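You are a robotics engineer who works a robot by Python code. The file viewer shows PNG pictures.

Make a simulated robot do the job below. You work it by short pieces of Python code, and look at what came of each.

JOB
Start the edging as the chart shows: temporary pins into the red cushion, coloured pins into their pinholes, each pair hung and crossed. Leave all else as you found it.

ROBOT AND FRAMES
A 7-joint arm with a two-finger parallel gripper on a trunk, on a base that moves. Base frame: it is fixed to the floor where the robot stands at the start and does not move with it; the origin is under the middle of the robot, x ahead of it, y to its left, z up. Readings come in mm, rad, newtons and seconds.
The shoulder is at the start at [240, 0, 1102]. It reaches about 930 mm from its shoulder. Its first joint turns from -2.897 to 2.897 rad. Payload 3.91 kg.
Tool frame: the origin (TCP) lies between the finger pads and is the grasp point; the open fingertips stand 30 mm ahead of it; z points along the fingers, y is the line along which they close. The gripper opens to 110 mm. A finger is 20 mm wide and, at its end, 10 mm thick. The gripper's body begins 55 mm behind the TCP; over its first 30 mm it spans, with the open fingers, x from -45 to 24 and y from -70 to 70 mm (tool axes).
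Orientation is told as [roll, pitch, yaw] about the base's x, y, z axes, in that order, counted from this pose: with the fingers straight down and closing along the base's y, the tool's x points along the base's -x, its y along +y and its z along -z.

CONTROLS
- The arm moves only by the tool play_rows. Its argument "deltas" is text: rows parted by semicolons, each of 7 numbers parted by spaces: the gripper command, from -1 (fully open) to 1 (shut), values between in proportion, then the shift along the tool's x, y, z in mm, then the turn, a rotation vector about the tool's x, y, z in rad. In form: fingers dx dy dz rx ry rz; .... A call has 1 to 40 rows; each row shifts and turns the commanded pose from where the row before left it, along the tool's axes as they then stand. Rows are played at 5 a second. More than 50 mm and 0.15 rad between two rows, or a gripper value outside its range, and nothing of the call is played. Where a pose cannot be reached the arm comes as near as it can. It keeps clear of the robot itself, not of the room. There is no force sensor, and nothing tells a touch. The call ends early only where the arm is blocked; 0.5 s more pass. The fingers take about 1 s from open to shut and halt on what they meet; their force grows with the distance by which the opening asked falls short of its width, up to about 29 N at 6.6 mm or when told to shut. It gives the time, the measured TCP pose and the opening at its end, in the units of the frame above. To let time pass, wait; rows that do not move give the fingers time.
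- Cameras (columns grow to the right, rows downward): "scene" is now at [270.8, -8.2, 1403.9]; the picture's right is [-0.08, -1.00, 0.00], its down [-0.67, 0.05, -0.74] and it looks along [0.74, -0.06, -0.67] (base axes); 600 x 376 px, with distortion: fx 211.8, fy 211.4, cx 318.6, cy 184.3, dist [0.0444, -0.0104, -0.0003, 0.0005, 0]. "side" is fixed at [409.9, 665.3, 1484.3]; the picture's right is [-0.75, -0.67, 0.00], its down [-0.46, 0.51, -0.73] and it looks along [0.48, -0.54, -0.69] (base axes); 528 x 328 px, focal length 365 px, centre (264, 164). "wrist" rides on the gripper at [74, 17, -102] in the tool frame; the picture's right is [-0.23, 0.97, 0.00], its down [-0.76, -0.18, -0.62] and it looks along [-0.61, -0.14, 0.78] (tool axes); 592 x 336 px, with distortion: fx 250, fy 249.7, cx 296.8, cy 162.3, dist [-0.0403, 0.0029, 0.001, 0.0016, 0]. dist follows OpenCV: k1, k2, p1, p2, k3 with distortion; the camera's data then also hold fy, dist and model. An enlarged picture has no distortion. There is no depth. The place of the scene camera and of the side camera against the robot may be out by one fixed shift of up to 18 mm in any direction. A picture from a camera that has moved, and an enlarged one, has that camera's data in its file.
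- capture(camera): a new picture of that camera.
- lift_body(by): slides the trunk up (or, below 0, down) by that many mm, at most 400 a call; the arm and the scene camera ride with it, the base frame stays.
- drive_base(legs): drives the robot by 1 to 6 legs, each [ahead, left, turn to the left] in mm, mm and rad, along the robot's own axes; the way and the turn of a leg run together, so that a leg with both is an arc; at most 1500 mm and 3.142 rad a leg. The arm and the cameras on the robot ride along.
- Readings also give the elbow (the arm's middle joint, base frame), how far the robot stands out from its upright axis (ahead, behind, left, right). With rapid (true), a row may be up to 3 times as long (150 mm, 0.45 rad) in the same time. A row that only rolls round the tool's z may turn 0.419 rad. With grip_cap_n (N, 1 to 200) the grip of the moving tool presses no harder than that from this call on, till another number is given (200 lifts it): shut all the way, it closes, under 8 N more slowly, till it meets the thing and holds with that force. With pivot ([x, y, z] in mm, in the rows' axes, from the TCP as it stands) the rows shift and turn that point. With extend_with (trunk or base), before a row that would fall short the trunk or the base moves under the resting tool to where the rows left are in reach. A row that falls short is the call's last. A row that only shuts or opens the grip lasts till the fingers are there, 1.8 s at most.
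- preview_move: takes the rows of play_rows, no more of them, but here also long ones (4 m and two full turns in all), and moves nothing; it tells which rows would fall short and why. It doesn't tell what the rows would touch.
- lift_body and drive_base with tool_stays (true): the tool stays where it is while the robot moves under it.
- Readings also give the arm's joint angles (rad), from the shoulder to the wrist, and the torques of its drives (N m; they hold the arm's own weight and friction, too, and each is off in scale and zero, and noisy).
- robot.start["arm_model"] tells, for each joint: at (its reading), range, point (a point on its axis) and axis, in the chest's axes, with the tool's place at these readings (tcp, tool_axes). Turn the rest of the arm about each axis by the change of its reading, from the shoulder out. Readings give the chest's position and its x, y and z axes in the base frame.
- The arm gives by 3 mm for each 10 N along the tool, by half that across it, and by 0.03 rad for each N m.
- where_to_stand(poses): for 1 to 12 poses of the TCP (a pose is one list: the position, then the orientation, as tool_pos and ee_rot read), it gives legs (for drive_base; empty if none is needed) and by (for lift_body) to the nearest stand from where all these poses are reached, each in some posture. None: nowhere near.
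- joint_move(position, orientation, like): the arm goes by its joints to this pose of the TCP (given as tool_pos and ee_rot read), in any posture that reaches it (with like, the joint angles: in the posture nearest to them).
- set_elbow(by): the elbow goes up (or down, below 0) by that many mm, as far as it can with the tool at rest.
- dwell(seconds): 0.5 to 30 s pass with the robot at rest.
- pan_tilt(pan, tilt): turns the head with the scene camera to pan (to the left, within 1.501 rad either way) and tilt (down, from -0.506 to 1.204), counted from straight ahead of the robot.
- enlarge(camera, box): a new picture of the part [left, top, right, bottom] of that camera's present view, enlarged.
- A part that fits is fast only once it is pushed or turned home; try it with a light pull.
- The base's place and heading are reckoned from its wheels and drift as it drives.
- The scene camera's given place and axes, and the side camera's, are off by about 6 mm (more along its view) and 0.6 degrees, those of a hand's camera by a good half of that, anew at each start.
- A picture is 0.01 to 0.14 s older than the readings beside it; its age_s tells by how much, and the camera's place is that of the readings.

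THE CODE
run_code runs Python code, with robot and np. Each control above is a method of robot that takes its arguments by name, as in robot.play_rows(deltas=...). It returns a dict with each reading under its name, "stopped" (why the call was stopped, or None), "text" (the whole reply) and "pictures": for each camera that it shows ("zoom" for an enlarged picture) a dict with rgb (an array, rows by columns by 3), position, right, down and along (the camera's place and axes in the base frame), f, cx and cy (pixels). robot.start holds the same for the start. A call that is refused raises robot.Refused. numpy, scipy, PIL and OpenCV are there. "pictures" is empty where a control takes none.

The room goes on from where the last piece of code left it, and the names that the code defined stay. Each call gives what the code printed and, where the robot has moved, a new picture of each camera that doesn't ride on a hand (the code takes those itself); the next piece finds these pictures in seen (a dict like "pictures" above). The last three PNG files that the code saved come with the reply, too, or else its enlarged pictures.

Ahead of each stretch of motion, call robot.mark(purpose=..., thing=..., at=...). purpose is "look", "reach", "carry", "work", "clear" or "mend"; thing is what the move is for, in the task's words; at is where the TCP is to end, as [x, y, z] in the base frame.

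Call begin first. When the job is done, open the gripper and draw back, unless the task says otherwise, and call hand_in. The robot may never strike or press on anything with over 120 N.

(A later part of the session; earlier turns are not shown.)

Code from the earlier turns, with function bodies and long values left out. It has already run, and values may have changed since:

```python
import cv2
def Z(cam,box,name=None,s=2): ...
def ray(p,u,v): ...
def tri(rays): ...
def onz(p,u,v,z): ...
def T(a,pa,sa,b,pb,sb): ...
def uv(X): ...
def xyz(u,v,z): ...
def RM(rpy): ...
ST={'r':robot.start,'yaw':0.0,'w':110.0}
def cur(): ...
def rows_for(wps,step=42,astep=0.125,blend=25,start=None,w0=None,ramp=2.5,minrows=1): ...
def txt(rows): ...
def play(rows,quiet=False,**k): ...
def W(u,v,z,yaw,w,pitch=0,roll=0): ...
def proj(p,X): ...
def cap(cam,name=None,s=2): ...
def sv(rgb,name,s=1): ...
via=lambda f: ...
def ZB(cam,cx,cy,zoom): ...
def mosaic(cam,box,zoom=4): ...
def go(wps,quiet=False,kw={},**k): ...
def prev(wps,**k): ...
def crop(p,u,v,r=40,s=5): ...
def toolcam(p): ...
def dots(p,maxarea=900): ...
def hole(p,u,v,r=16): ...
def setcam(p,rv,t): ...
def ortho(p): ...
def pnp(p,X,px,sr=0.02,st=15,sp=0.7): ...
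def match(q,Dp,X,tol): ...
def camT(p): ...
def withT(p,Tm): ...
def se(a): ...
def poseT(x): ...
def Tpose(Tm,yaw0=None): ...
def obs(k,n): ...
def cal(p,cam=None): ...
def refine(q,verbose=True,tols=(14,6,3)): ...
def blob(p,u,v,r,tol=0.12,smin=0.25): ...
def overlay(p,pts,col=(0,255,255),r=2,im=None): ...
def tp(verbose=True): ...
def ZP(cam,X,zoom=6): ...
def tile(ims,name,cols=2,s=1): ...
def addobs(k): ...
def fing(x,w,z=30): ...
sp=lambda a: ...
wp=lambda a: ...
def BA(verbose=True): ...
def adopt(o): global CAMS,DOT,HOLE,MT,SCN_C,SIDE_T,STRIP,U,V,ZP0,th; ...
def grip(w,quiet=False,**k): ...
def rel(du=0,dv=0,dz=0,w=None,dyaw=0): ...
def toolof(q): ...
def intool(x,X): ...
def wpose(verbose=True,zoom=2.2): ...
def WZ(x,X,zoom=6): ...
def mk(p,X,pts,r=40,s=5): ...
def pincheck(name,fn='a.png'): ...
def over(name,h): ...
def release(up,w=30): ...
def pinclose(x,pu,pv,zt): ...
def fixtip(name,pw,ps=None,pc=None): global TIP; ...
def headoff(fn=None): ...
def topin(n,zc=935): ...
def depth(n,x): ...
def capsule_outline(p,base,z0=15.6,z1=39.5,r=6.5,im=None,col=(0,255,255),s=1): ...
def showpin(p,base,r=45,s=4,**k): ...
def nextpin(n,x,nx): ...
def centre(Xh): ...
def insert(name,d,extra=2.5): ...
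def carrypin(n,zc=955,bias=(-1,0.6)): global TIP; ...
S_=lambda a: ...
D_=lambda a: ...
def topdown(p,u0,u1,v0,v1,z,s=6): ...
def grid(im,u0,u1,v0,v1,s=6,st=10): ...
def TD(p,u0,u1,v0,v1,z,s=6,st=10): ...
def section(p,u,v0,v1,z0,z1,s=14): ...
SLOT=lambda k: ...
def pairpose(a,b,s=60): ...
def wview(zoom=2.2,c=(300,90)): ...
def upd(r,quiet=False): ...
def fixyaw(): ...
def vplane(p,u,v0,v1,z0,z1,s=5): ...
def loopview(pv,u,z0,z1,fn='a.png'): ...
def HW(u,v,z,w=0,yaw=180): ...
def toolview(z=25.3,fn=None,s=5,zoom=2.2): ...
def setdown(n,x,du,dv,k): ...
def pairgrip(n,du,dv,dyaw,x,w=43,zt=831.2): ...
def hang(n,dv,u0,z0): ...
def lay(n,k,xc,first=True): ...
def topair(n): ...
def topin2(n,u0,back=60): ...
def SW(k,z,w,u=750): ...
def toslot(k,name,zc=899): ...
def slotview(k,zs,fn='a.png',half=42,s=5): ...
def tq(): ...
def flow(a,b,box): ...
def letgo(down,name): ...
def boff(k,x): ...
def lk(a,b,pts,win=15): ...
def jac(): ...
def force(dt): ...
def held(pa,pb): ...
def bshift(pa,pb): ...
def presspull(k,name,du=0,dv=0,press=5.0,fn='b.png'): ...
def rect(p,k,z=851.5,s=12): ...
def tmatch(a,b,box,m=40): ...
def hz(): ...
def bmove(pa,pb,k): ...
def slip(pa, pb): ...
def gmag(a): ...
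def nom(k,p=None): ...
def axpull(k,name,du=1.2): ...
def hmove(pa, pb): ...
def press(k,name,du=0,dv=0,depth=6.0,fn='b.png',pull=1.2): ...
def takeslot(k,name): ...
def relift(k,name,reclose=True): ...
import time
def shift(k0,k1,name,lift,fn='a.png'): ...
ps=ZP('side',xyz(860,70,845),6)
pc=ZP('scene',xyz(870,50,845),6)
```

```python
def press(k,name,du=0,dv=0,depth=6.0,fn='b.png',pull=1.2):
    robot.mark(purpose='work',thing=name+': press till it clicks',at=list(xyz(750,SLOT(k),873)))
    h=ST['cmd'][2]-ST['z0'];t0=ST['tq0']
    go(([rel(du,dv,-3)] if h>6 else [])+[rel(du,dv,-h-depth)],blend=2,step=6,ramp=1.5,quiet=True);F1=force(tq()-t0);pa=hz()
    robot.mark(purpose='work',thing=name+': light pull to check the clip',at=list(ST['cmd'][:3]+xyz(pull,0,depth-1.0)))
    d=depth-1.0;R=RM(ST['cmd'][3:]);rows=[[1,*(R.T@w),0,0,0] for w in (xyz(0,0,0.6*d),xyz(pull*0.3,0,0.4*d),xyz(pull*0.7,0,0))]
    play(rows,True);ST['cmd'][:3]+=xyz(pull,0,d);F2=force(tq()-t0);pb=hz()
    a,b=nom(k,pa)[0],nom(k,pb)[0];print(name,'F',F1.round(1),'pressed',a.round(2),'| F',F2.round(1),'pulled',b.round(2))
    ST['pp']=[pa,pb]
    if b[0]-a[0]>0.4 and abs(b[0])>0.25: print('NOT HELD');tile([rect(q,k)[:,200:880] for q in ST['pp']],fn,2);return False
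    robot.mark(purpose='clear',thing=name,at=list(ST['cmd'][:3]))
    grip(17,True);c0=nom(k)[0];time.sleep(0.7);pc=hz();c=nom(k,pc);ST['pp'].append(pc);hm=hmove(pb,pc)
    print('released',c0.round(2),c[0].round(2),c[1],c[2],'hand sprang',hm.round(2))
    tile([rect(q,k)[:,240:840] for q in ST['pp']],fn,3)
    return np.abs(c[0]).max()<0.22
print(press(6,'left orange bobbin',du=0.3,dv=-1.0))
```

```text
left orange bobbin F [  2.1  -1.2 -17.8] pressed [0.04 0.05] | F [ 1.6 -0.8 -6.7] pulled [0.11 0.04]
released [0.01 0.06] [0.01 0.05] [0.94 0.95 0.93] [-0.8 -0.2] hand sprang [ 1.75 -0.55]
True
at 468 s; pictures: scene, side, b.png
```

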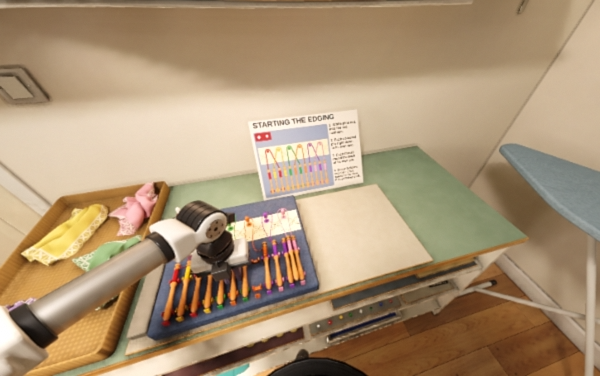

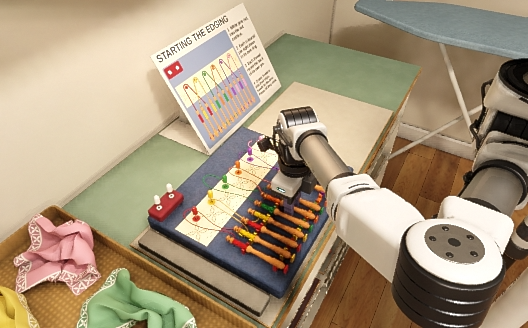

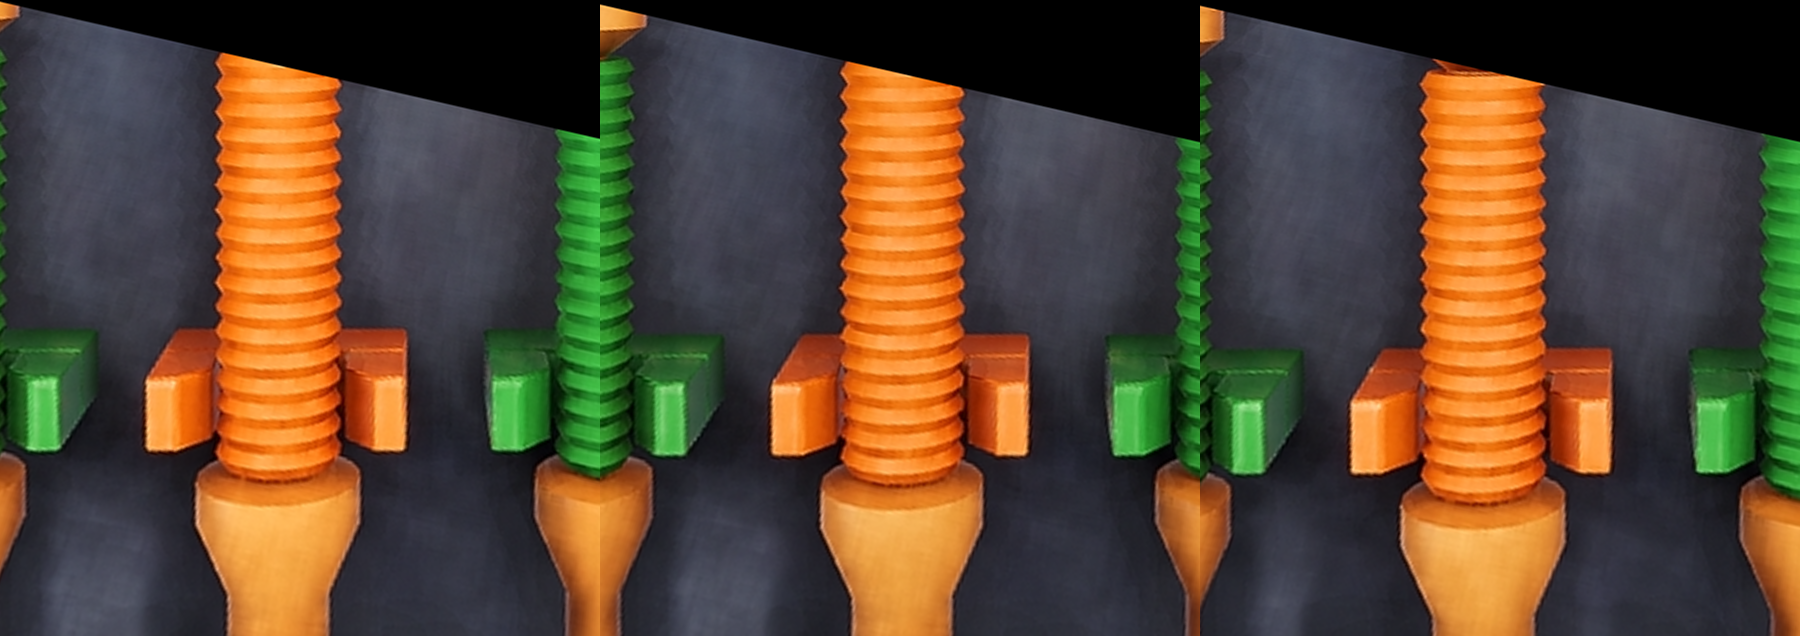

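```python
shift(9,8,'right orange bobbin',12)
```

```text
true uv [748.54   5.52 875.85] rpy mrad [-1.23 -5.81] yaw 180.0 | true-cmd [-1.76 -3.34  0.55] [-1.23 -5.81  0.01]
bobbin y in tool -0.95 width 8.4
as it lies [ 2.57 -0.29]
w 8.0
gripped [ 1.99 -0.11]
true uv [747.43  35.38 884.13] rpy mrad [-1.41 -5.45] yaw 180.05 | true-cmd [-0.78 -2.57 -1.17] [-1.41 -5.45  0.9 ]
at 473 s; pictures: scene, side, a.png
```

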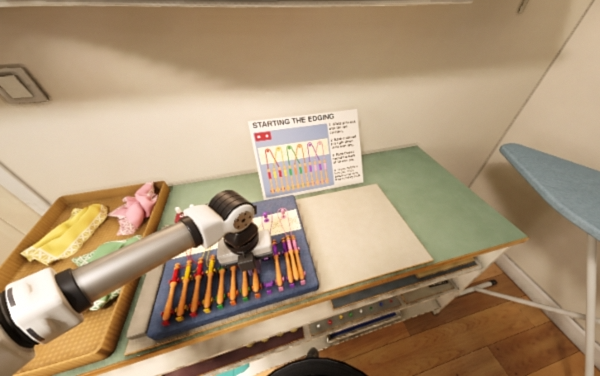

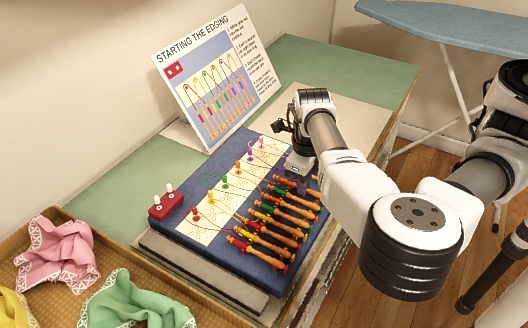

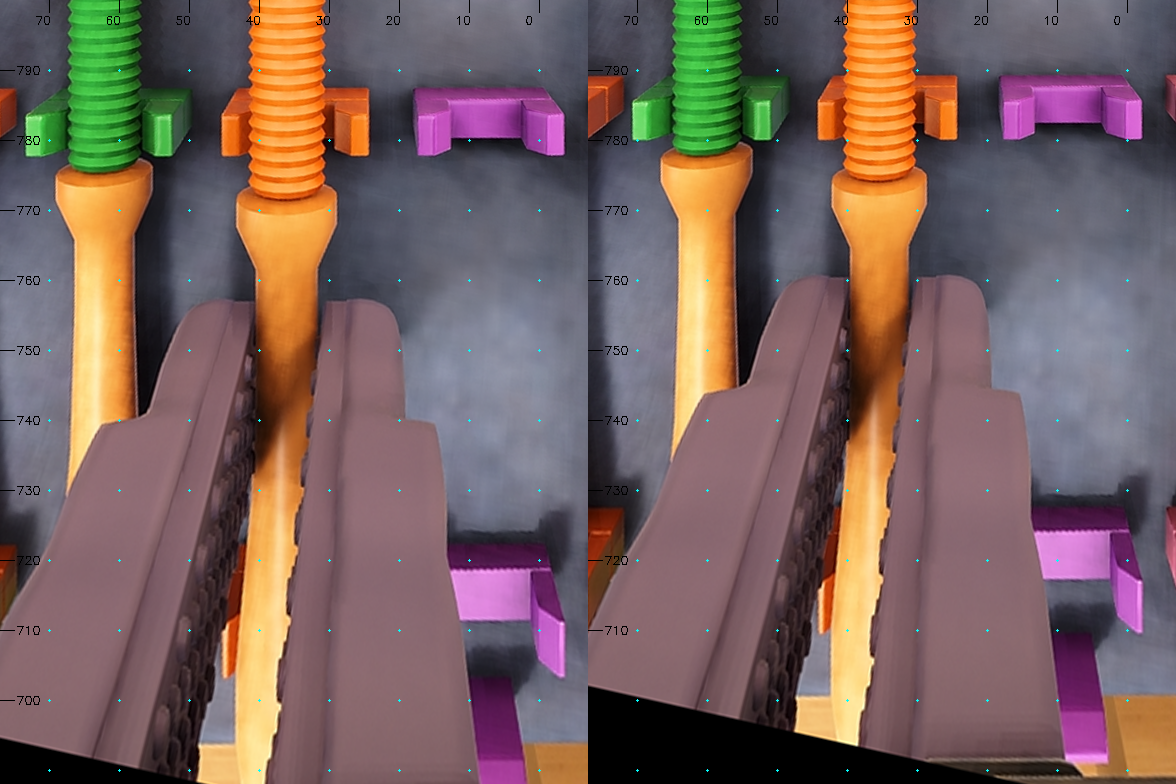

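```python
print(press(8,'right orange bobbin',du=-0.2,dv=-0.6,depth=5.5))
```

```text
right orange bobbin F [ -0.3  -0.7 -15.1] pressed [0.03 0.02] | F [ 2.3  1.1 -2.6] pulled [0.07 0.03]
released [-0.02 -0.01] [-0.02 -0.01] [0.94 0.96 0.93] [-1.1 -0.4] hand sprang [1.51 0.65]
True
at 475 s; pictures: scene, side, b.png
```

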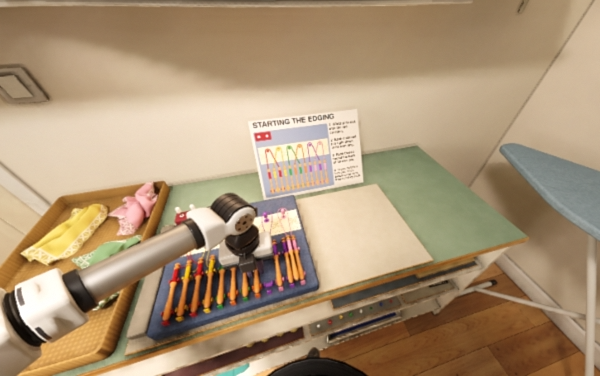

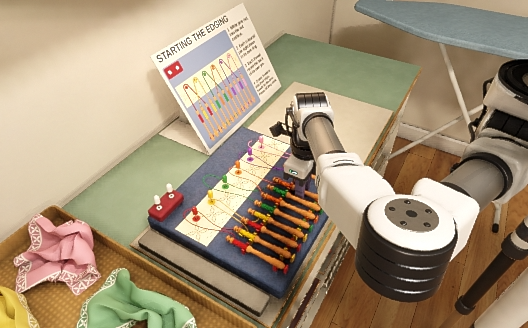

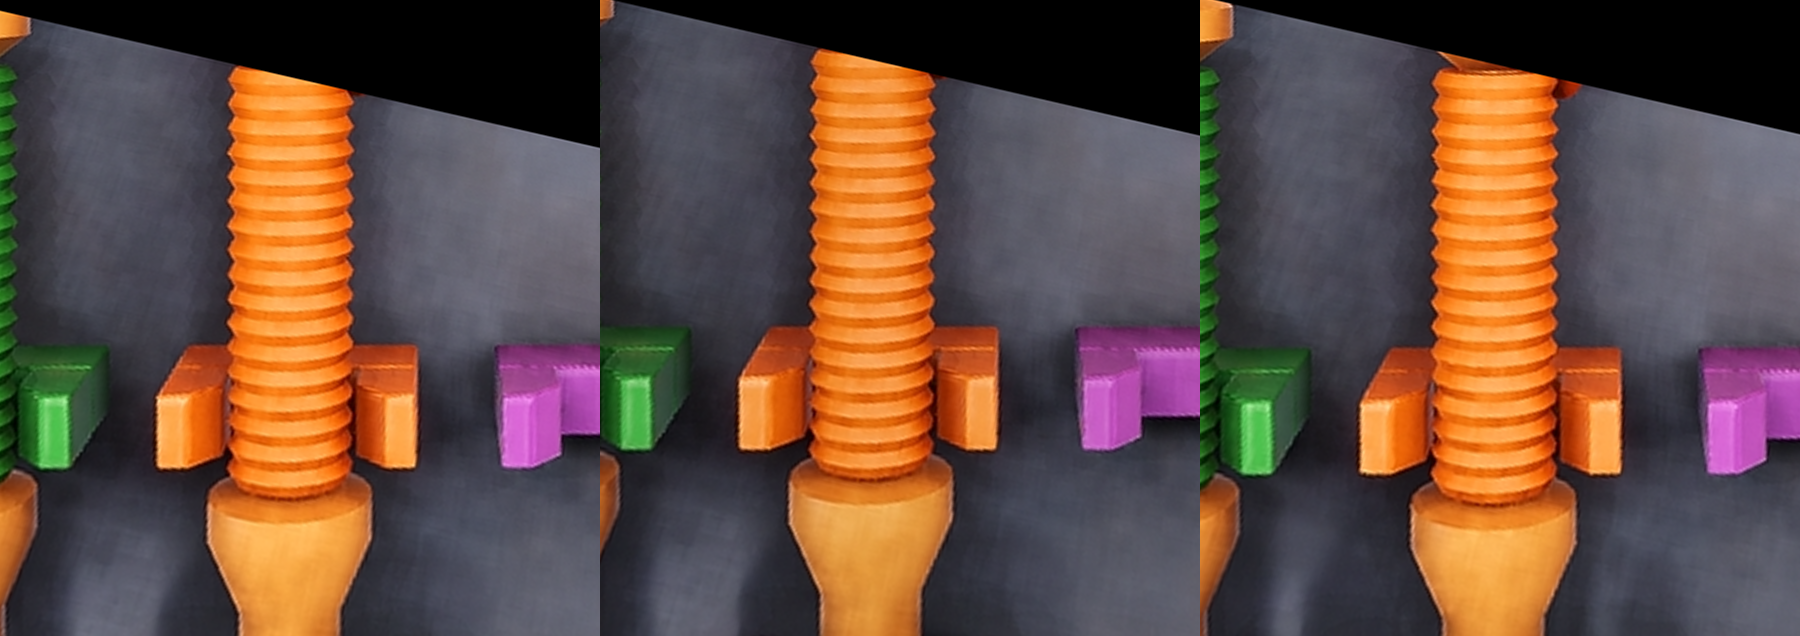

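```python
shift(10,9,'left purple bobbin',12)
p=cal(mosaic('wrist',[260,0,592,210],3),'wrist');sv(TD(p,688,830,-100,20,855,7),'b.png')
```

```text
true uv [748.77 -20.73 874.57] rpy mrad [-0.31 -8.97] yaw 179.95 | true-cmd [-1.53 -1.56 -0.73] [-0.31 -8.97 -0.87]
bobbin y in tool 0.05 width 8.3
as it lies [1.17 0.14]
w 7.9
gripped [1.19 0.18]
true uv [747.53   6.18 883.42] rpy mrad [ 0.74 -8.49] yaw 179.85 | true-cmd [-1.48 -2.5  -1.88] [ 0.74 -8.49 -2.56]
at 479 s; pictures: scene, side, a.png, b.png
```

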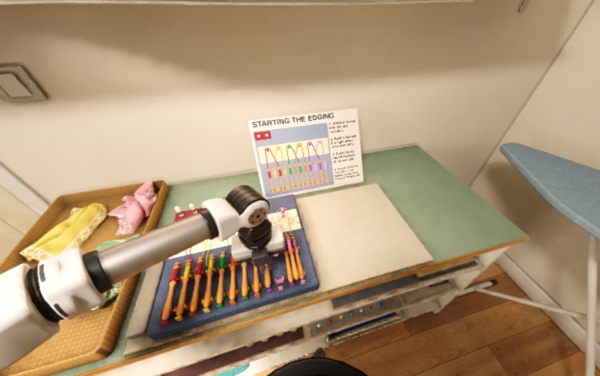

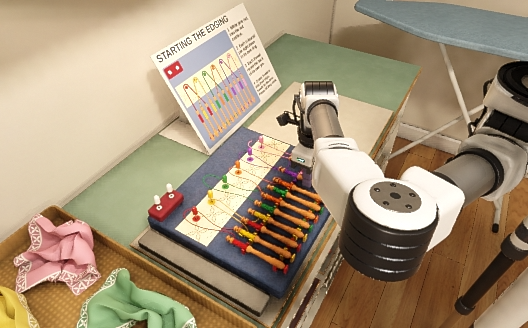

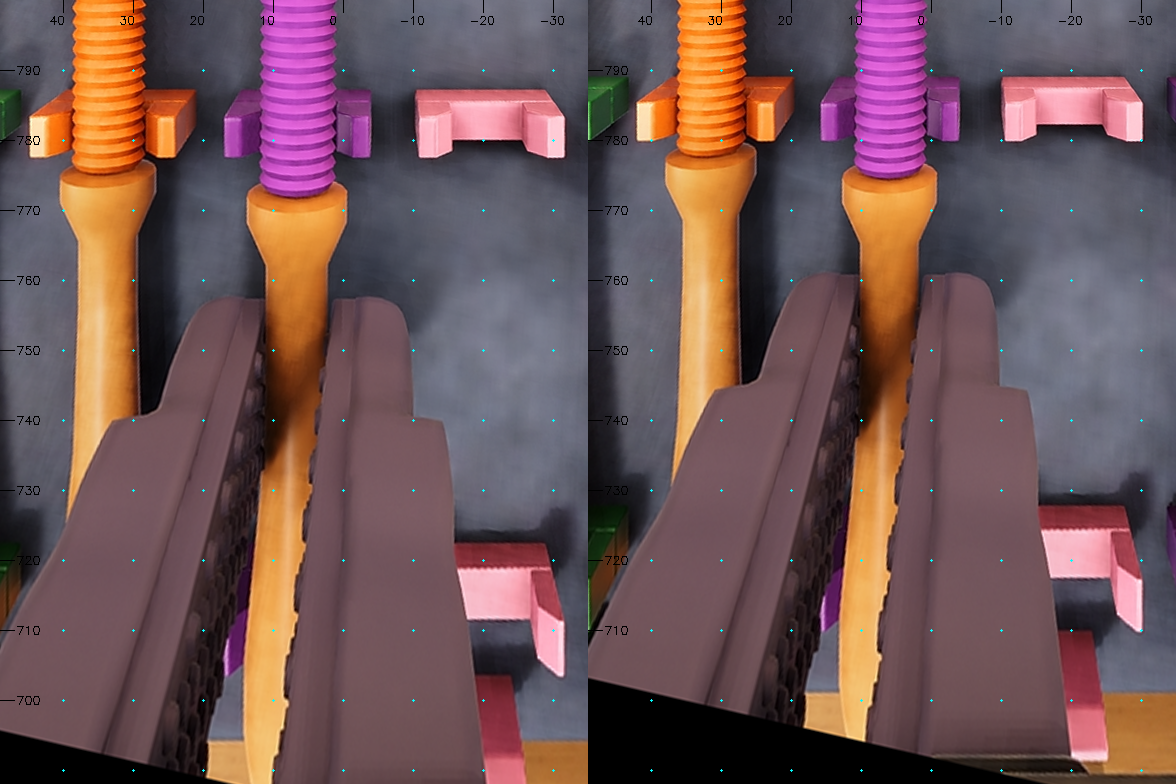

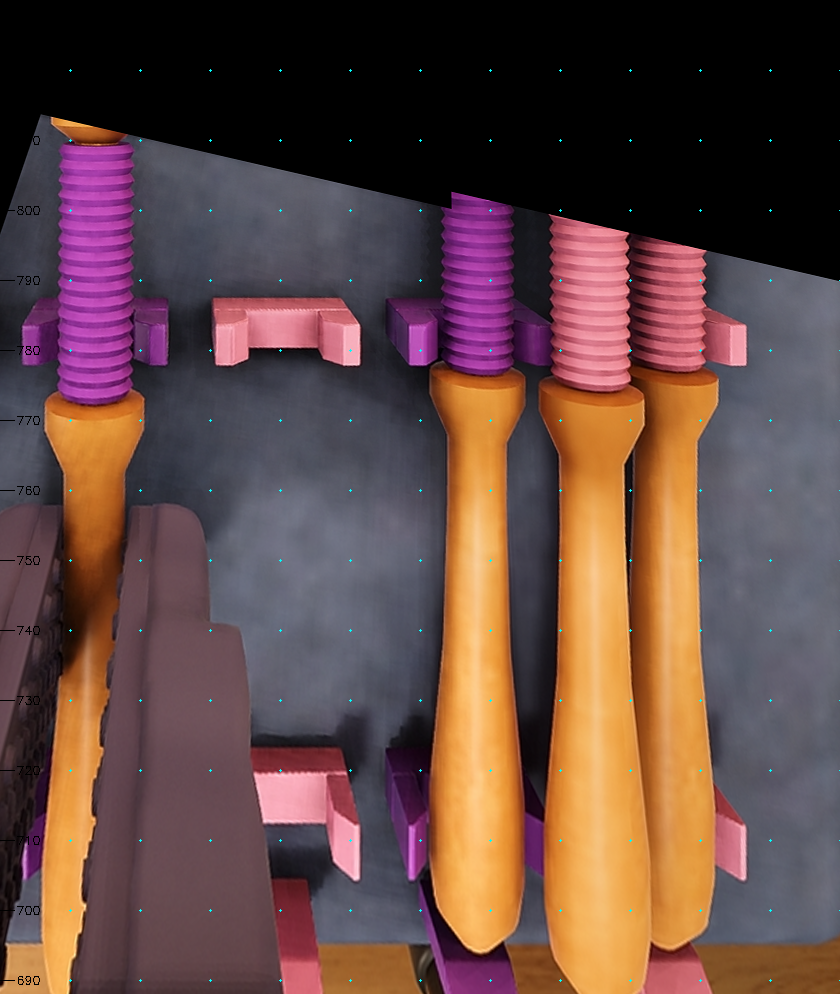

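```python
print(press(9,'left purple bobbin',du=-0.6,dv=0.5,depth=5.5))
p=cal(mosaic('wrist',[260,0,592,210],3),'wrist');ps=ZP('side',xyz(770,-60,850),6);pc=ZP('scene',xyz(770,-60,850),6)
tile([TD(q,680,850,-100,-10,858.3,6) for q in (p,pc,ps)],'a.png',3)
```

```text
left purple bobbin F [  1.2  -0.6 -14. ] pressed [-0.03 -0.01] | F [ 2.1 -1.   0.6] pulled [-0.06 -0.01]
released [-0.05 -0.03] [-0.05 -0.03] [0.89 0.94 0.93] [ 0.5 -0.7] hand sprang [1.21 0.68]
True
at 482 s; pictures: scene, side, b.png, a.png
```

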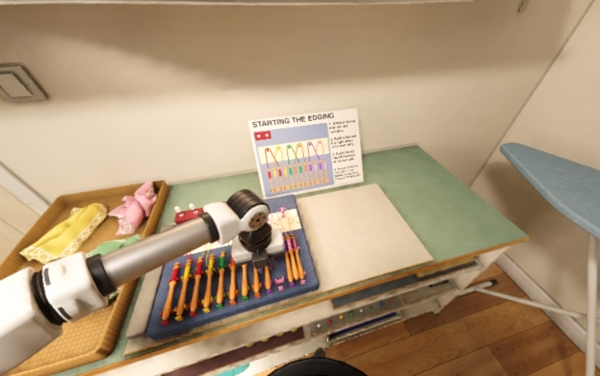

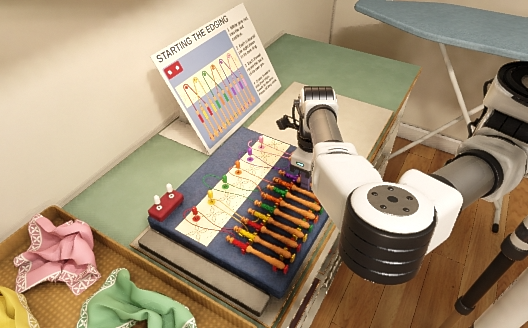

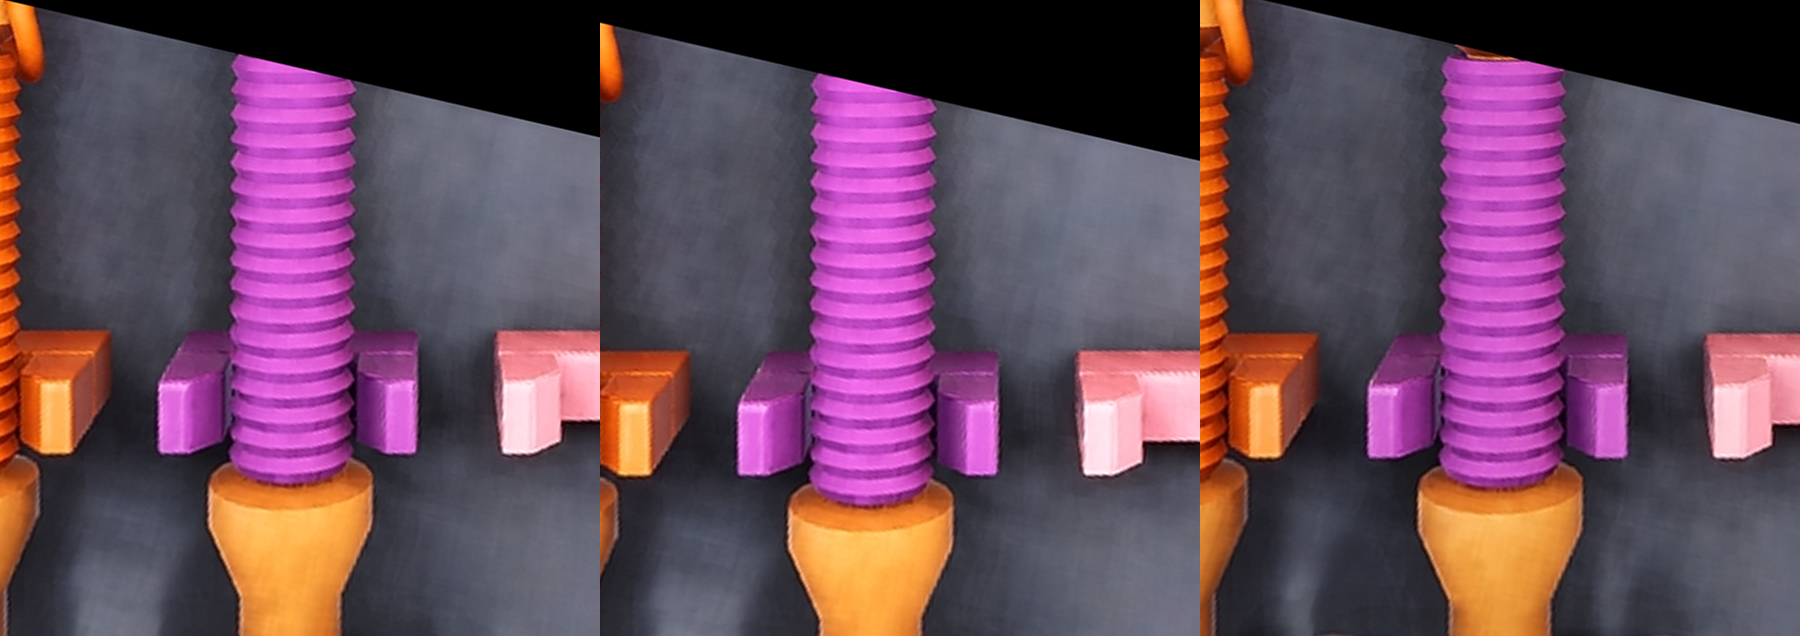

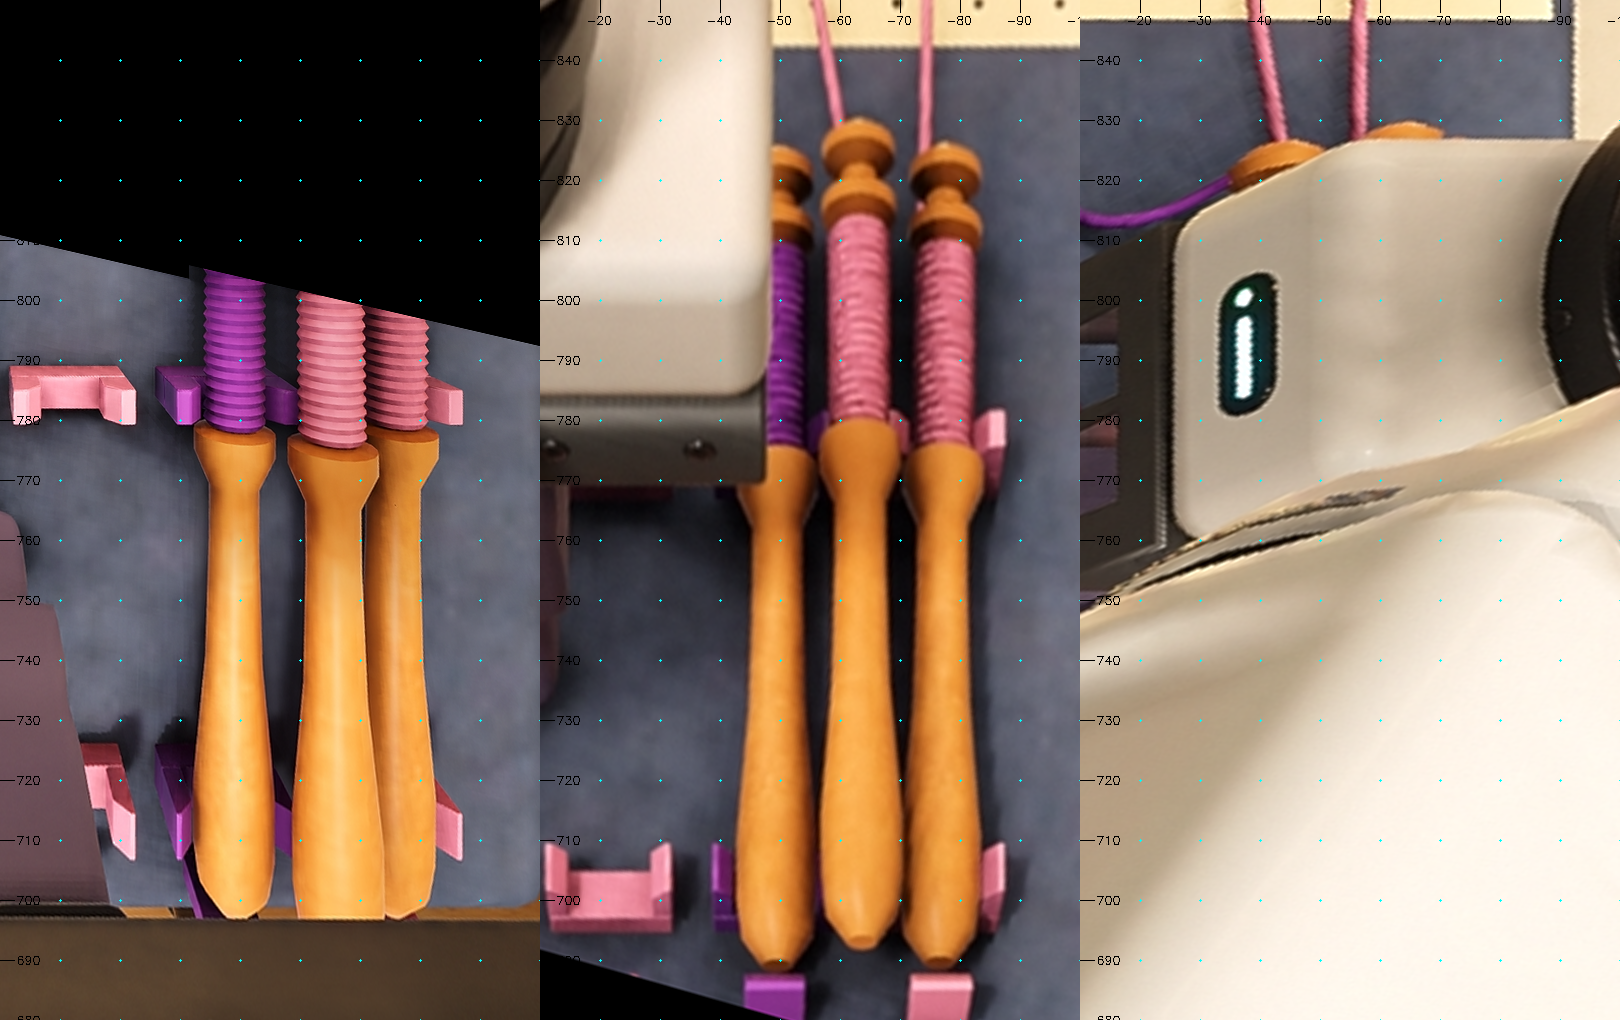

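```python
c=uv(ST['cmd'][:3]);robot.mark(purpose='reach',thing='left pink bobbin',at=list(xyz(750,-63.6,886)))
go([W(c[0],c[1],903,180,17),W(751.5,-61.4,903,180,15),W(751.5,-61.4,886.2,180,15)],blend=[7,6],step=20,ramp=2,quiet=True)
x=tp();print(tq())
p=cal(mosaic('wrist',[170,0,440,190],3),'wrist');pc=ZP('scene',xyz(750,-63,858),6)
tile([TD(p,700,810,-100,-25,859,8),cv2.resize(pc['rgb'],None,fx=2,fy=2,interpolation=cv2.INTER_CUBIC)[:, 200:1000]],'a.png',2)
```

```text
true uv [751.74 -64.07 886.38] rpy mrad [-2.08 -1.99] yaw 179.89 | true-cmd [ 0.24 -2.67  0.18] [-2.08 -1.99 -1.95]
[-0.43 10.4  -7.03  1.04  0.14  0.12  0.02]
at 484 s; pictures: scene, side, a.png
```

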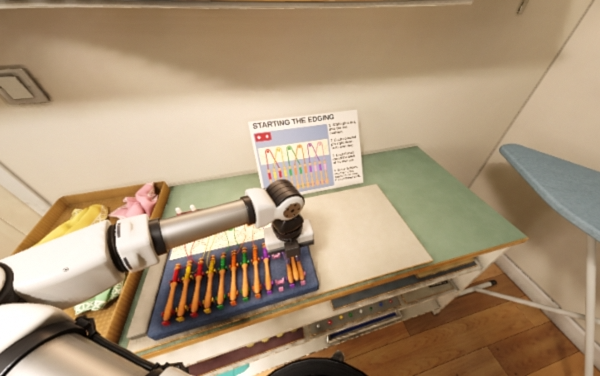

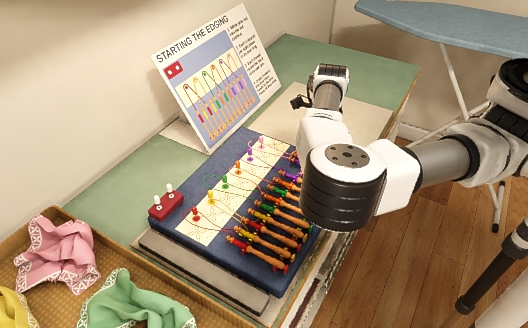

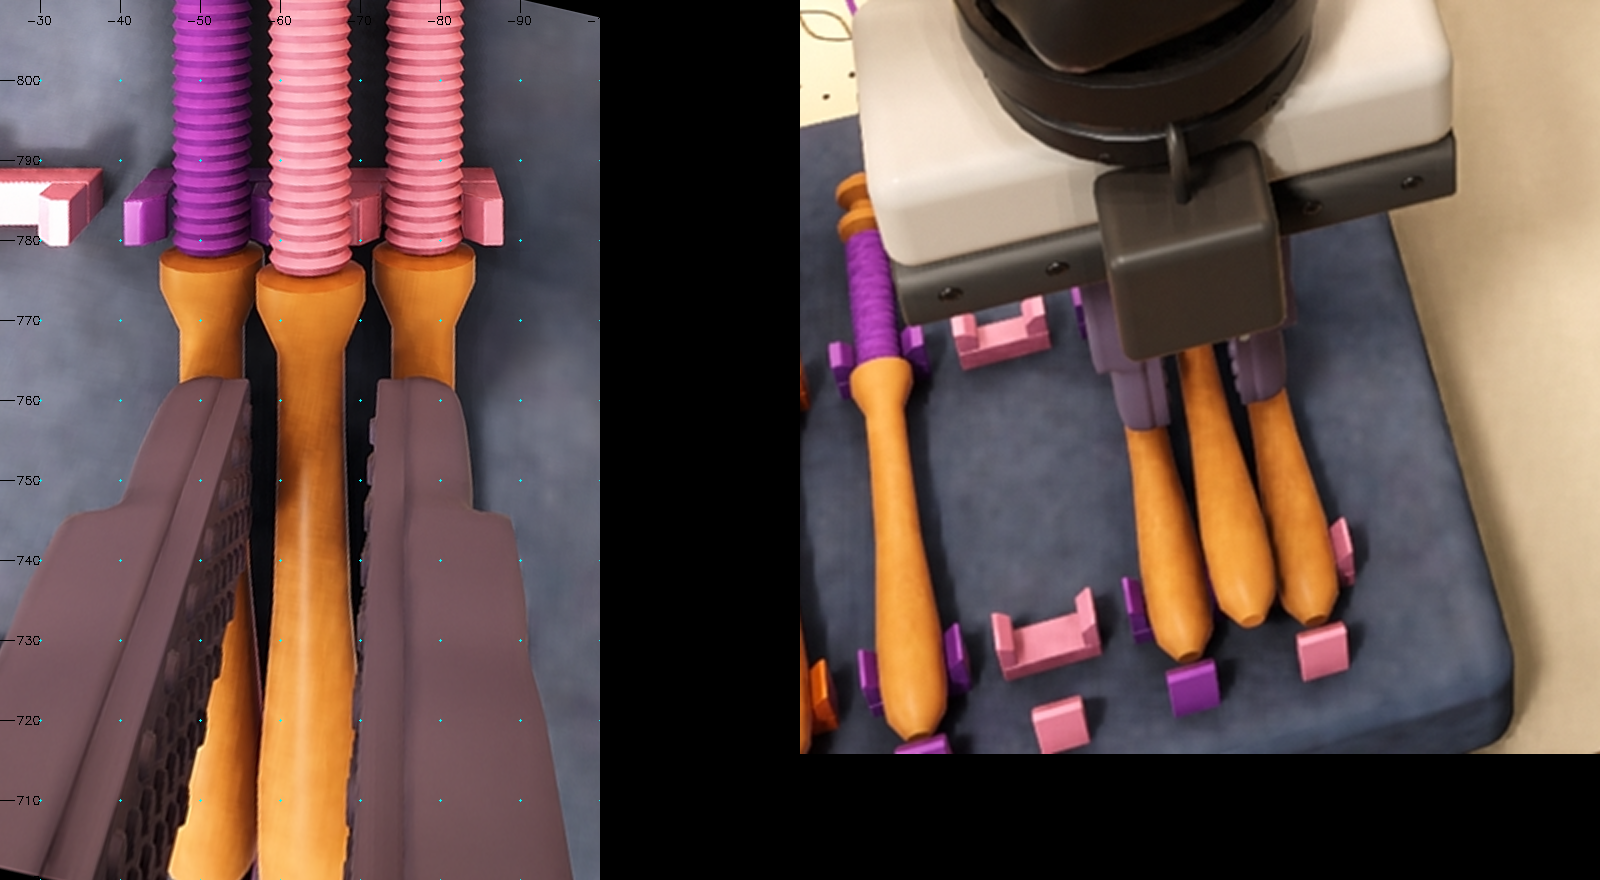

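```python
pa=hz();t0=tq()
play([[1-13/55,0,0,0.7,0,0,0],[1,0,0,0,0,0,0]],True);ST['cmd'][:3]+=RM(ST['cmd'][3:])@[0,0,0.7]
print(ST['r']['grip_width'],force(tq()-t0).round(1));pb=hz();x=tp();pc=ZP('scene',xyz(750,-63,858),6)
tile([pa,pb,pc],'a.png',2,1.5)
```

```text
7.7 [ 0.6  1.4 -1.7]
true uv [750.61 -64.5  886.6 ] rpy mrad [ 0.39 -2.74] yaw 179.88 | true-cmd [-0.89 -3.1   1.1 ] [ 0.39 -2.74 -2.13]
at 485 s; pictures: scene, side, a.png
```

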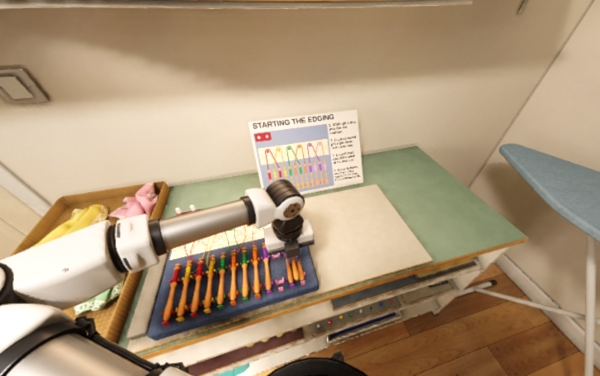

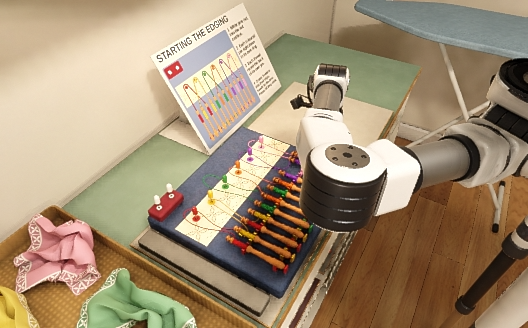

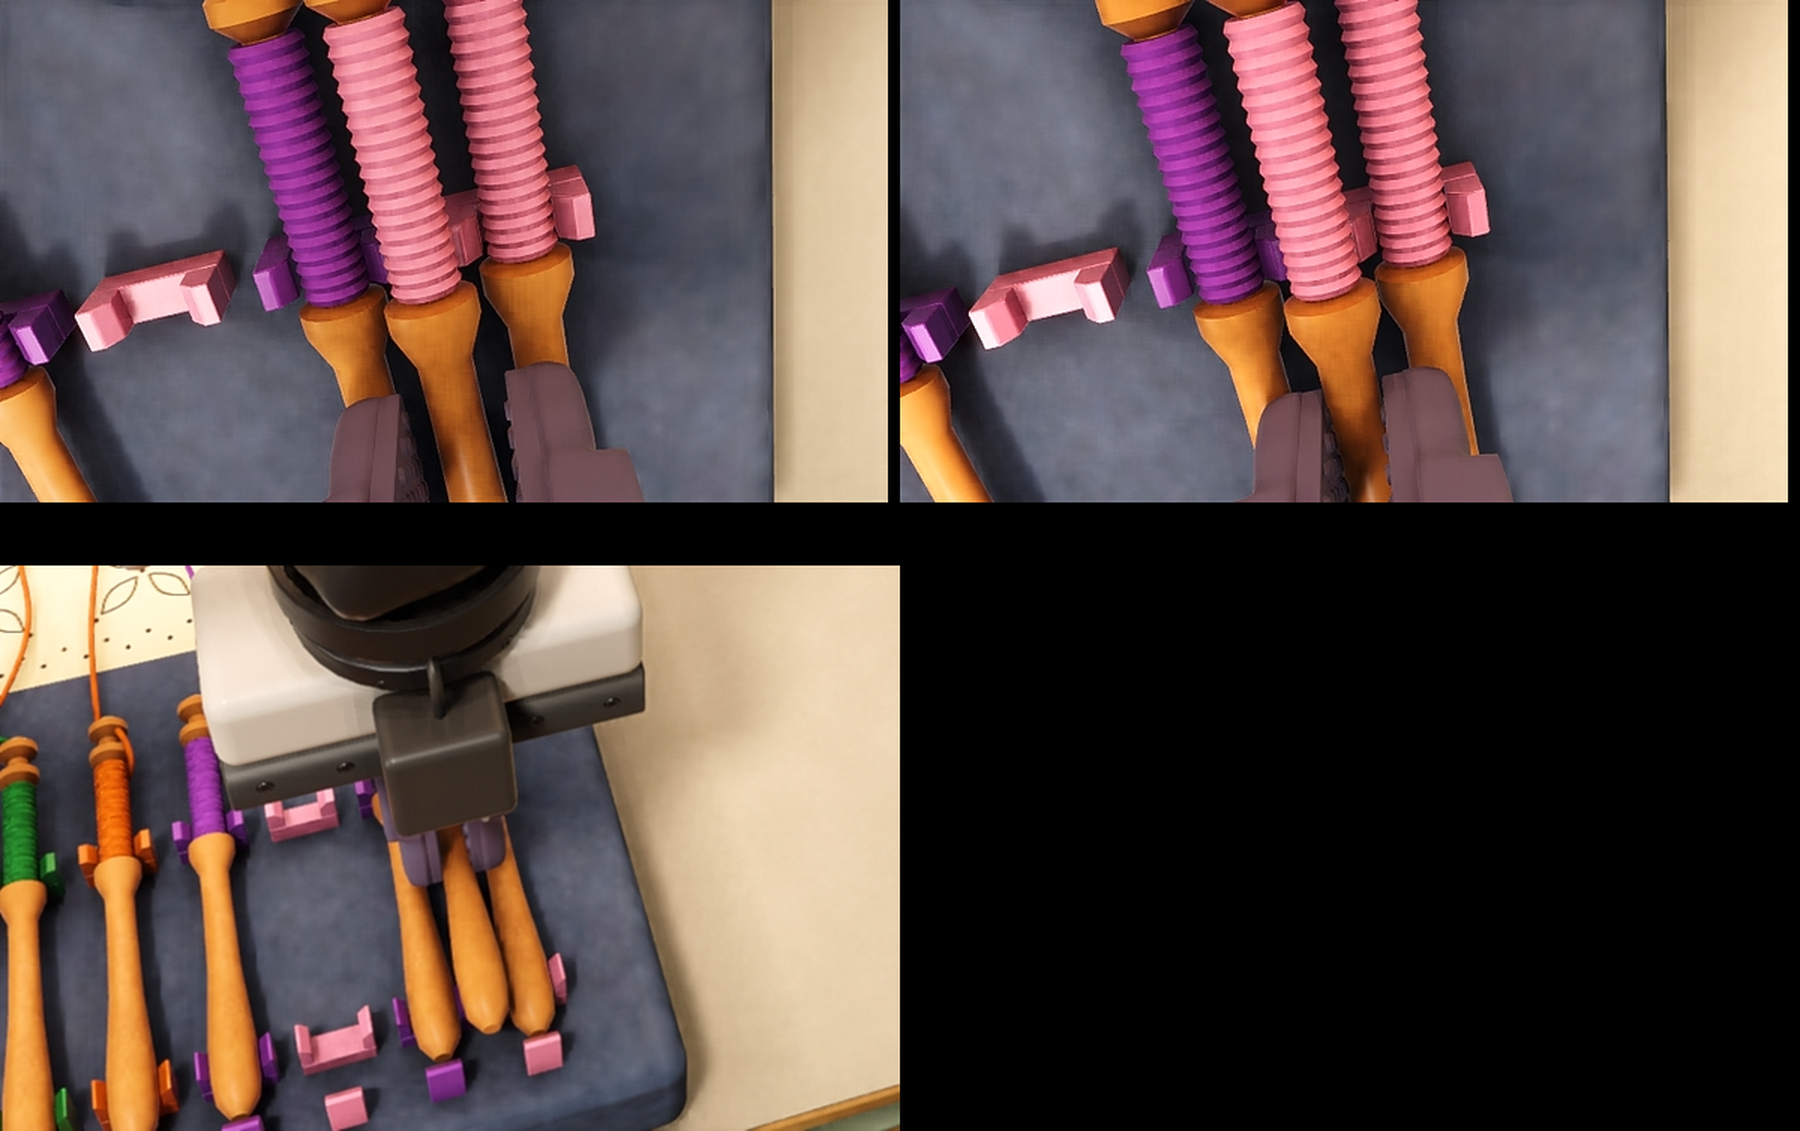

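```python
robot.mark(purpose='carry',thing='left pink bobbin to its clip',at=list(xyz(750,SLOT(10),878)))
ST['z0']=ST['cmd'][2]-7.5;d=42.6
go([rel(0,0,45),rel(-1,d,45),rel(-1,d,4)],blend=20,step=22,ramp=2,quiet=True)
print(ST['r']['grip_width']);x=tp();ST['tq0']=tq();slotview(10,[854,851.2+ST['cmd'][2]-ST['z0']],'a.png',s=7)
ps=ZP('side',xyz(840,-30,845),6);pc=ZP('scene',xyz(800,-40,845),6);tile([ps,pc],'b.png',2,1.6)
```

```text
7.7
true uv [750.73 -20.91 889.16] rpy mrad [-0.7  -3.34] yaw 179.83 | true-cmd [ 0.23 -2.11 -0.34] [-0.7  -3.34 -2.94]
at 487 s; pictures: scene, side, a.png, b.png
```

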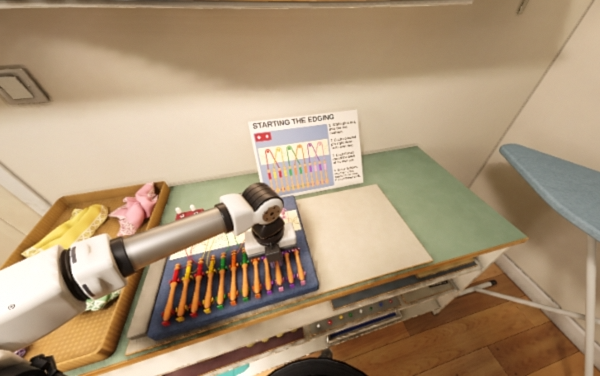

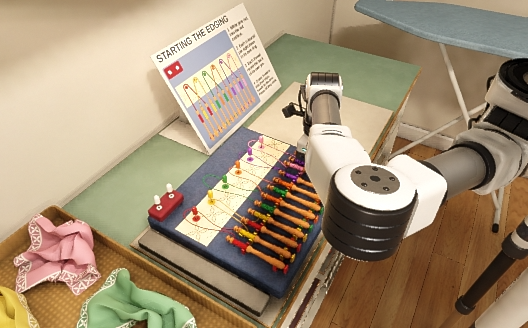

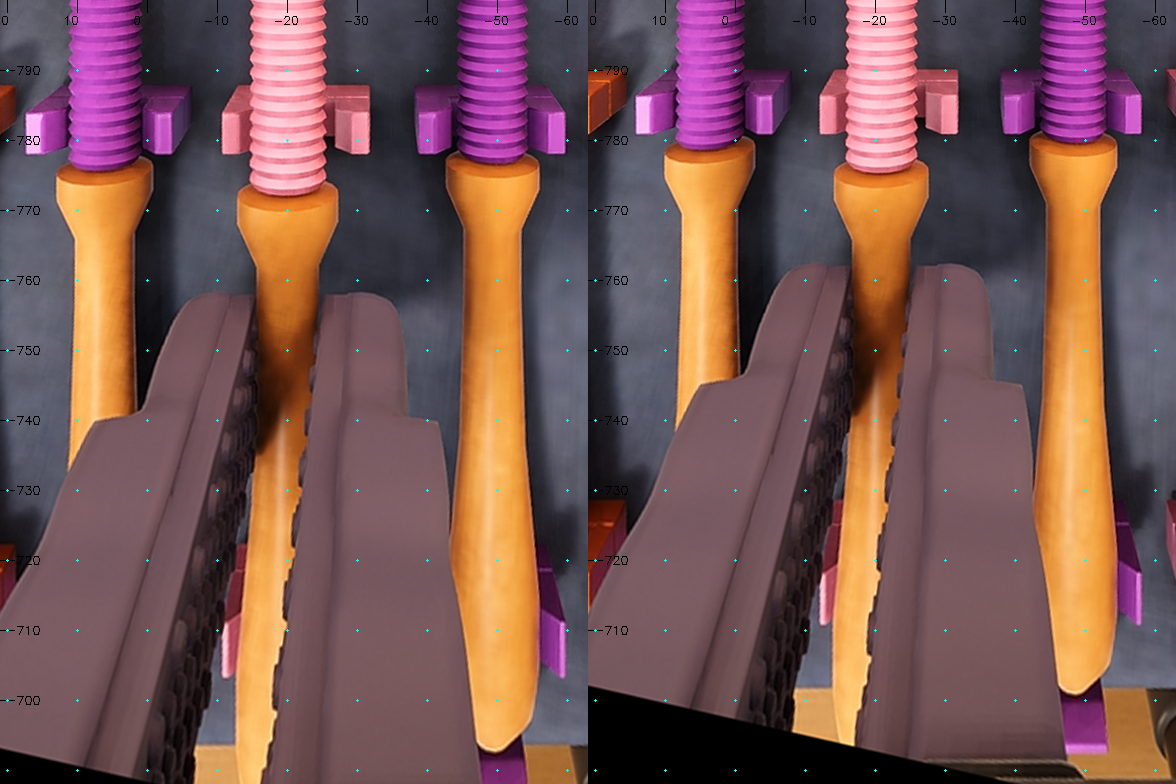

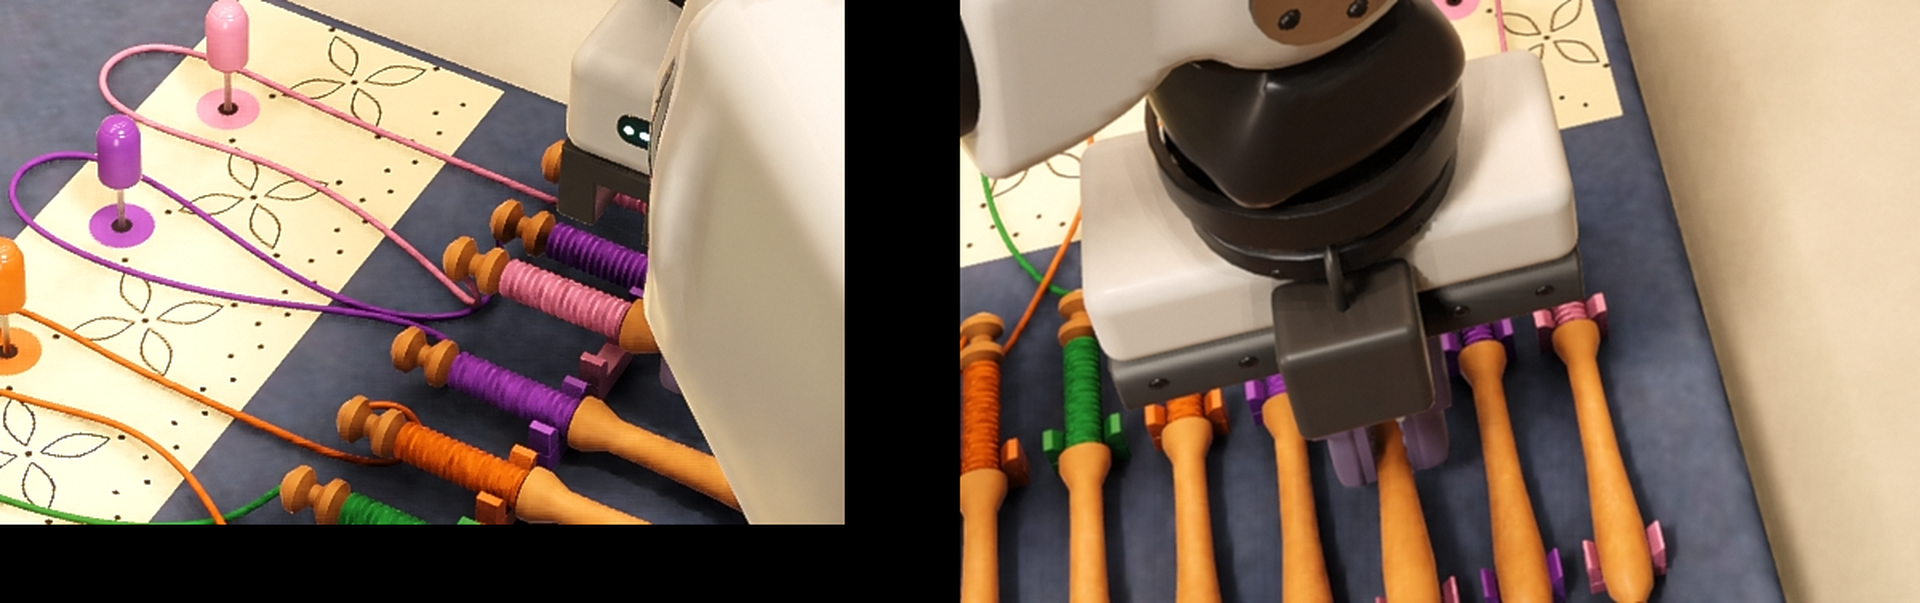

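```python
ps=ZP('side',xyz(825,-25,845),6)
c=proj(ps,xyz(825,-25,845))[0];x0,y0=int(c[0]-90),int(c[1]-60)
im=cv2.resize(ps['rgb'][y0:y0+120,x0:x0+180],None,fx=6,fy=6,interpolation=cv2.INTER_CUBIC);im=np.clip(255*(im/255.)**0.7,0,255).astype(np.uint8)
tile([im,TD(ps,790,900,-85,25,840,6.5)],'a.png',2)
p=cal(mosaic('wrist',[150,0,420,100],5),'wrist');sv(TD(p,780,835,-70,30,845,10),'b.png')
```

```text
at 487 s; pictures: b.png
```

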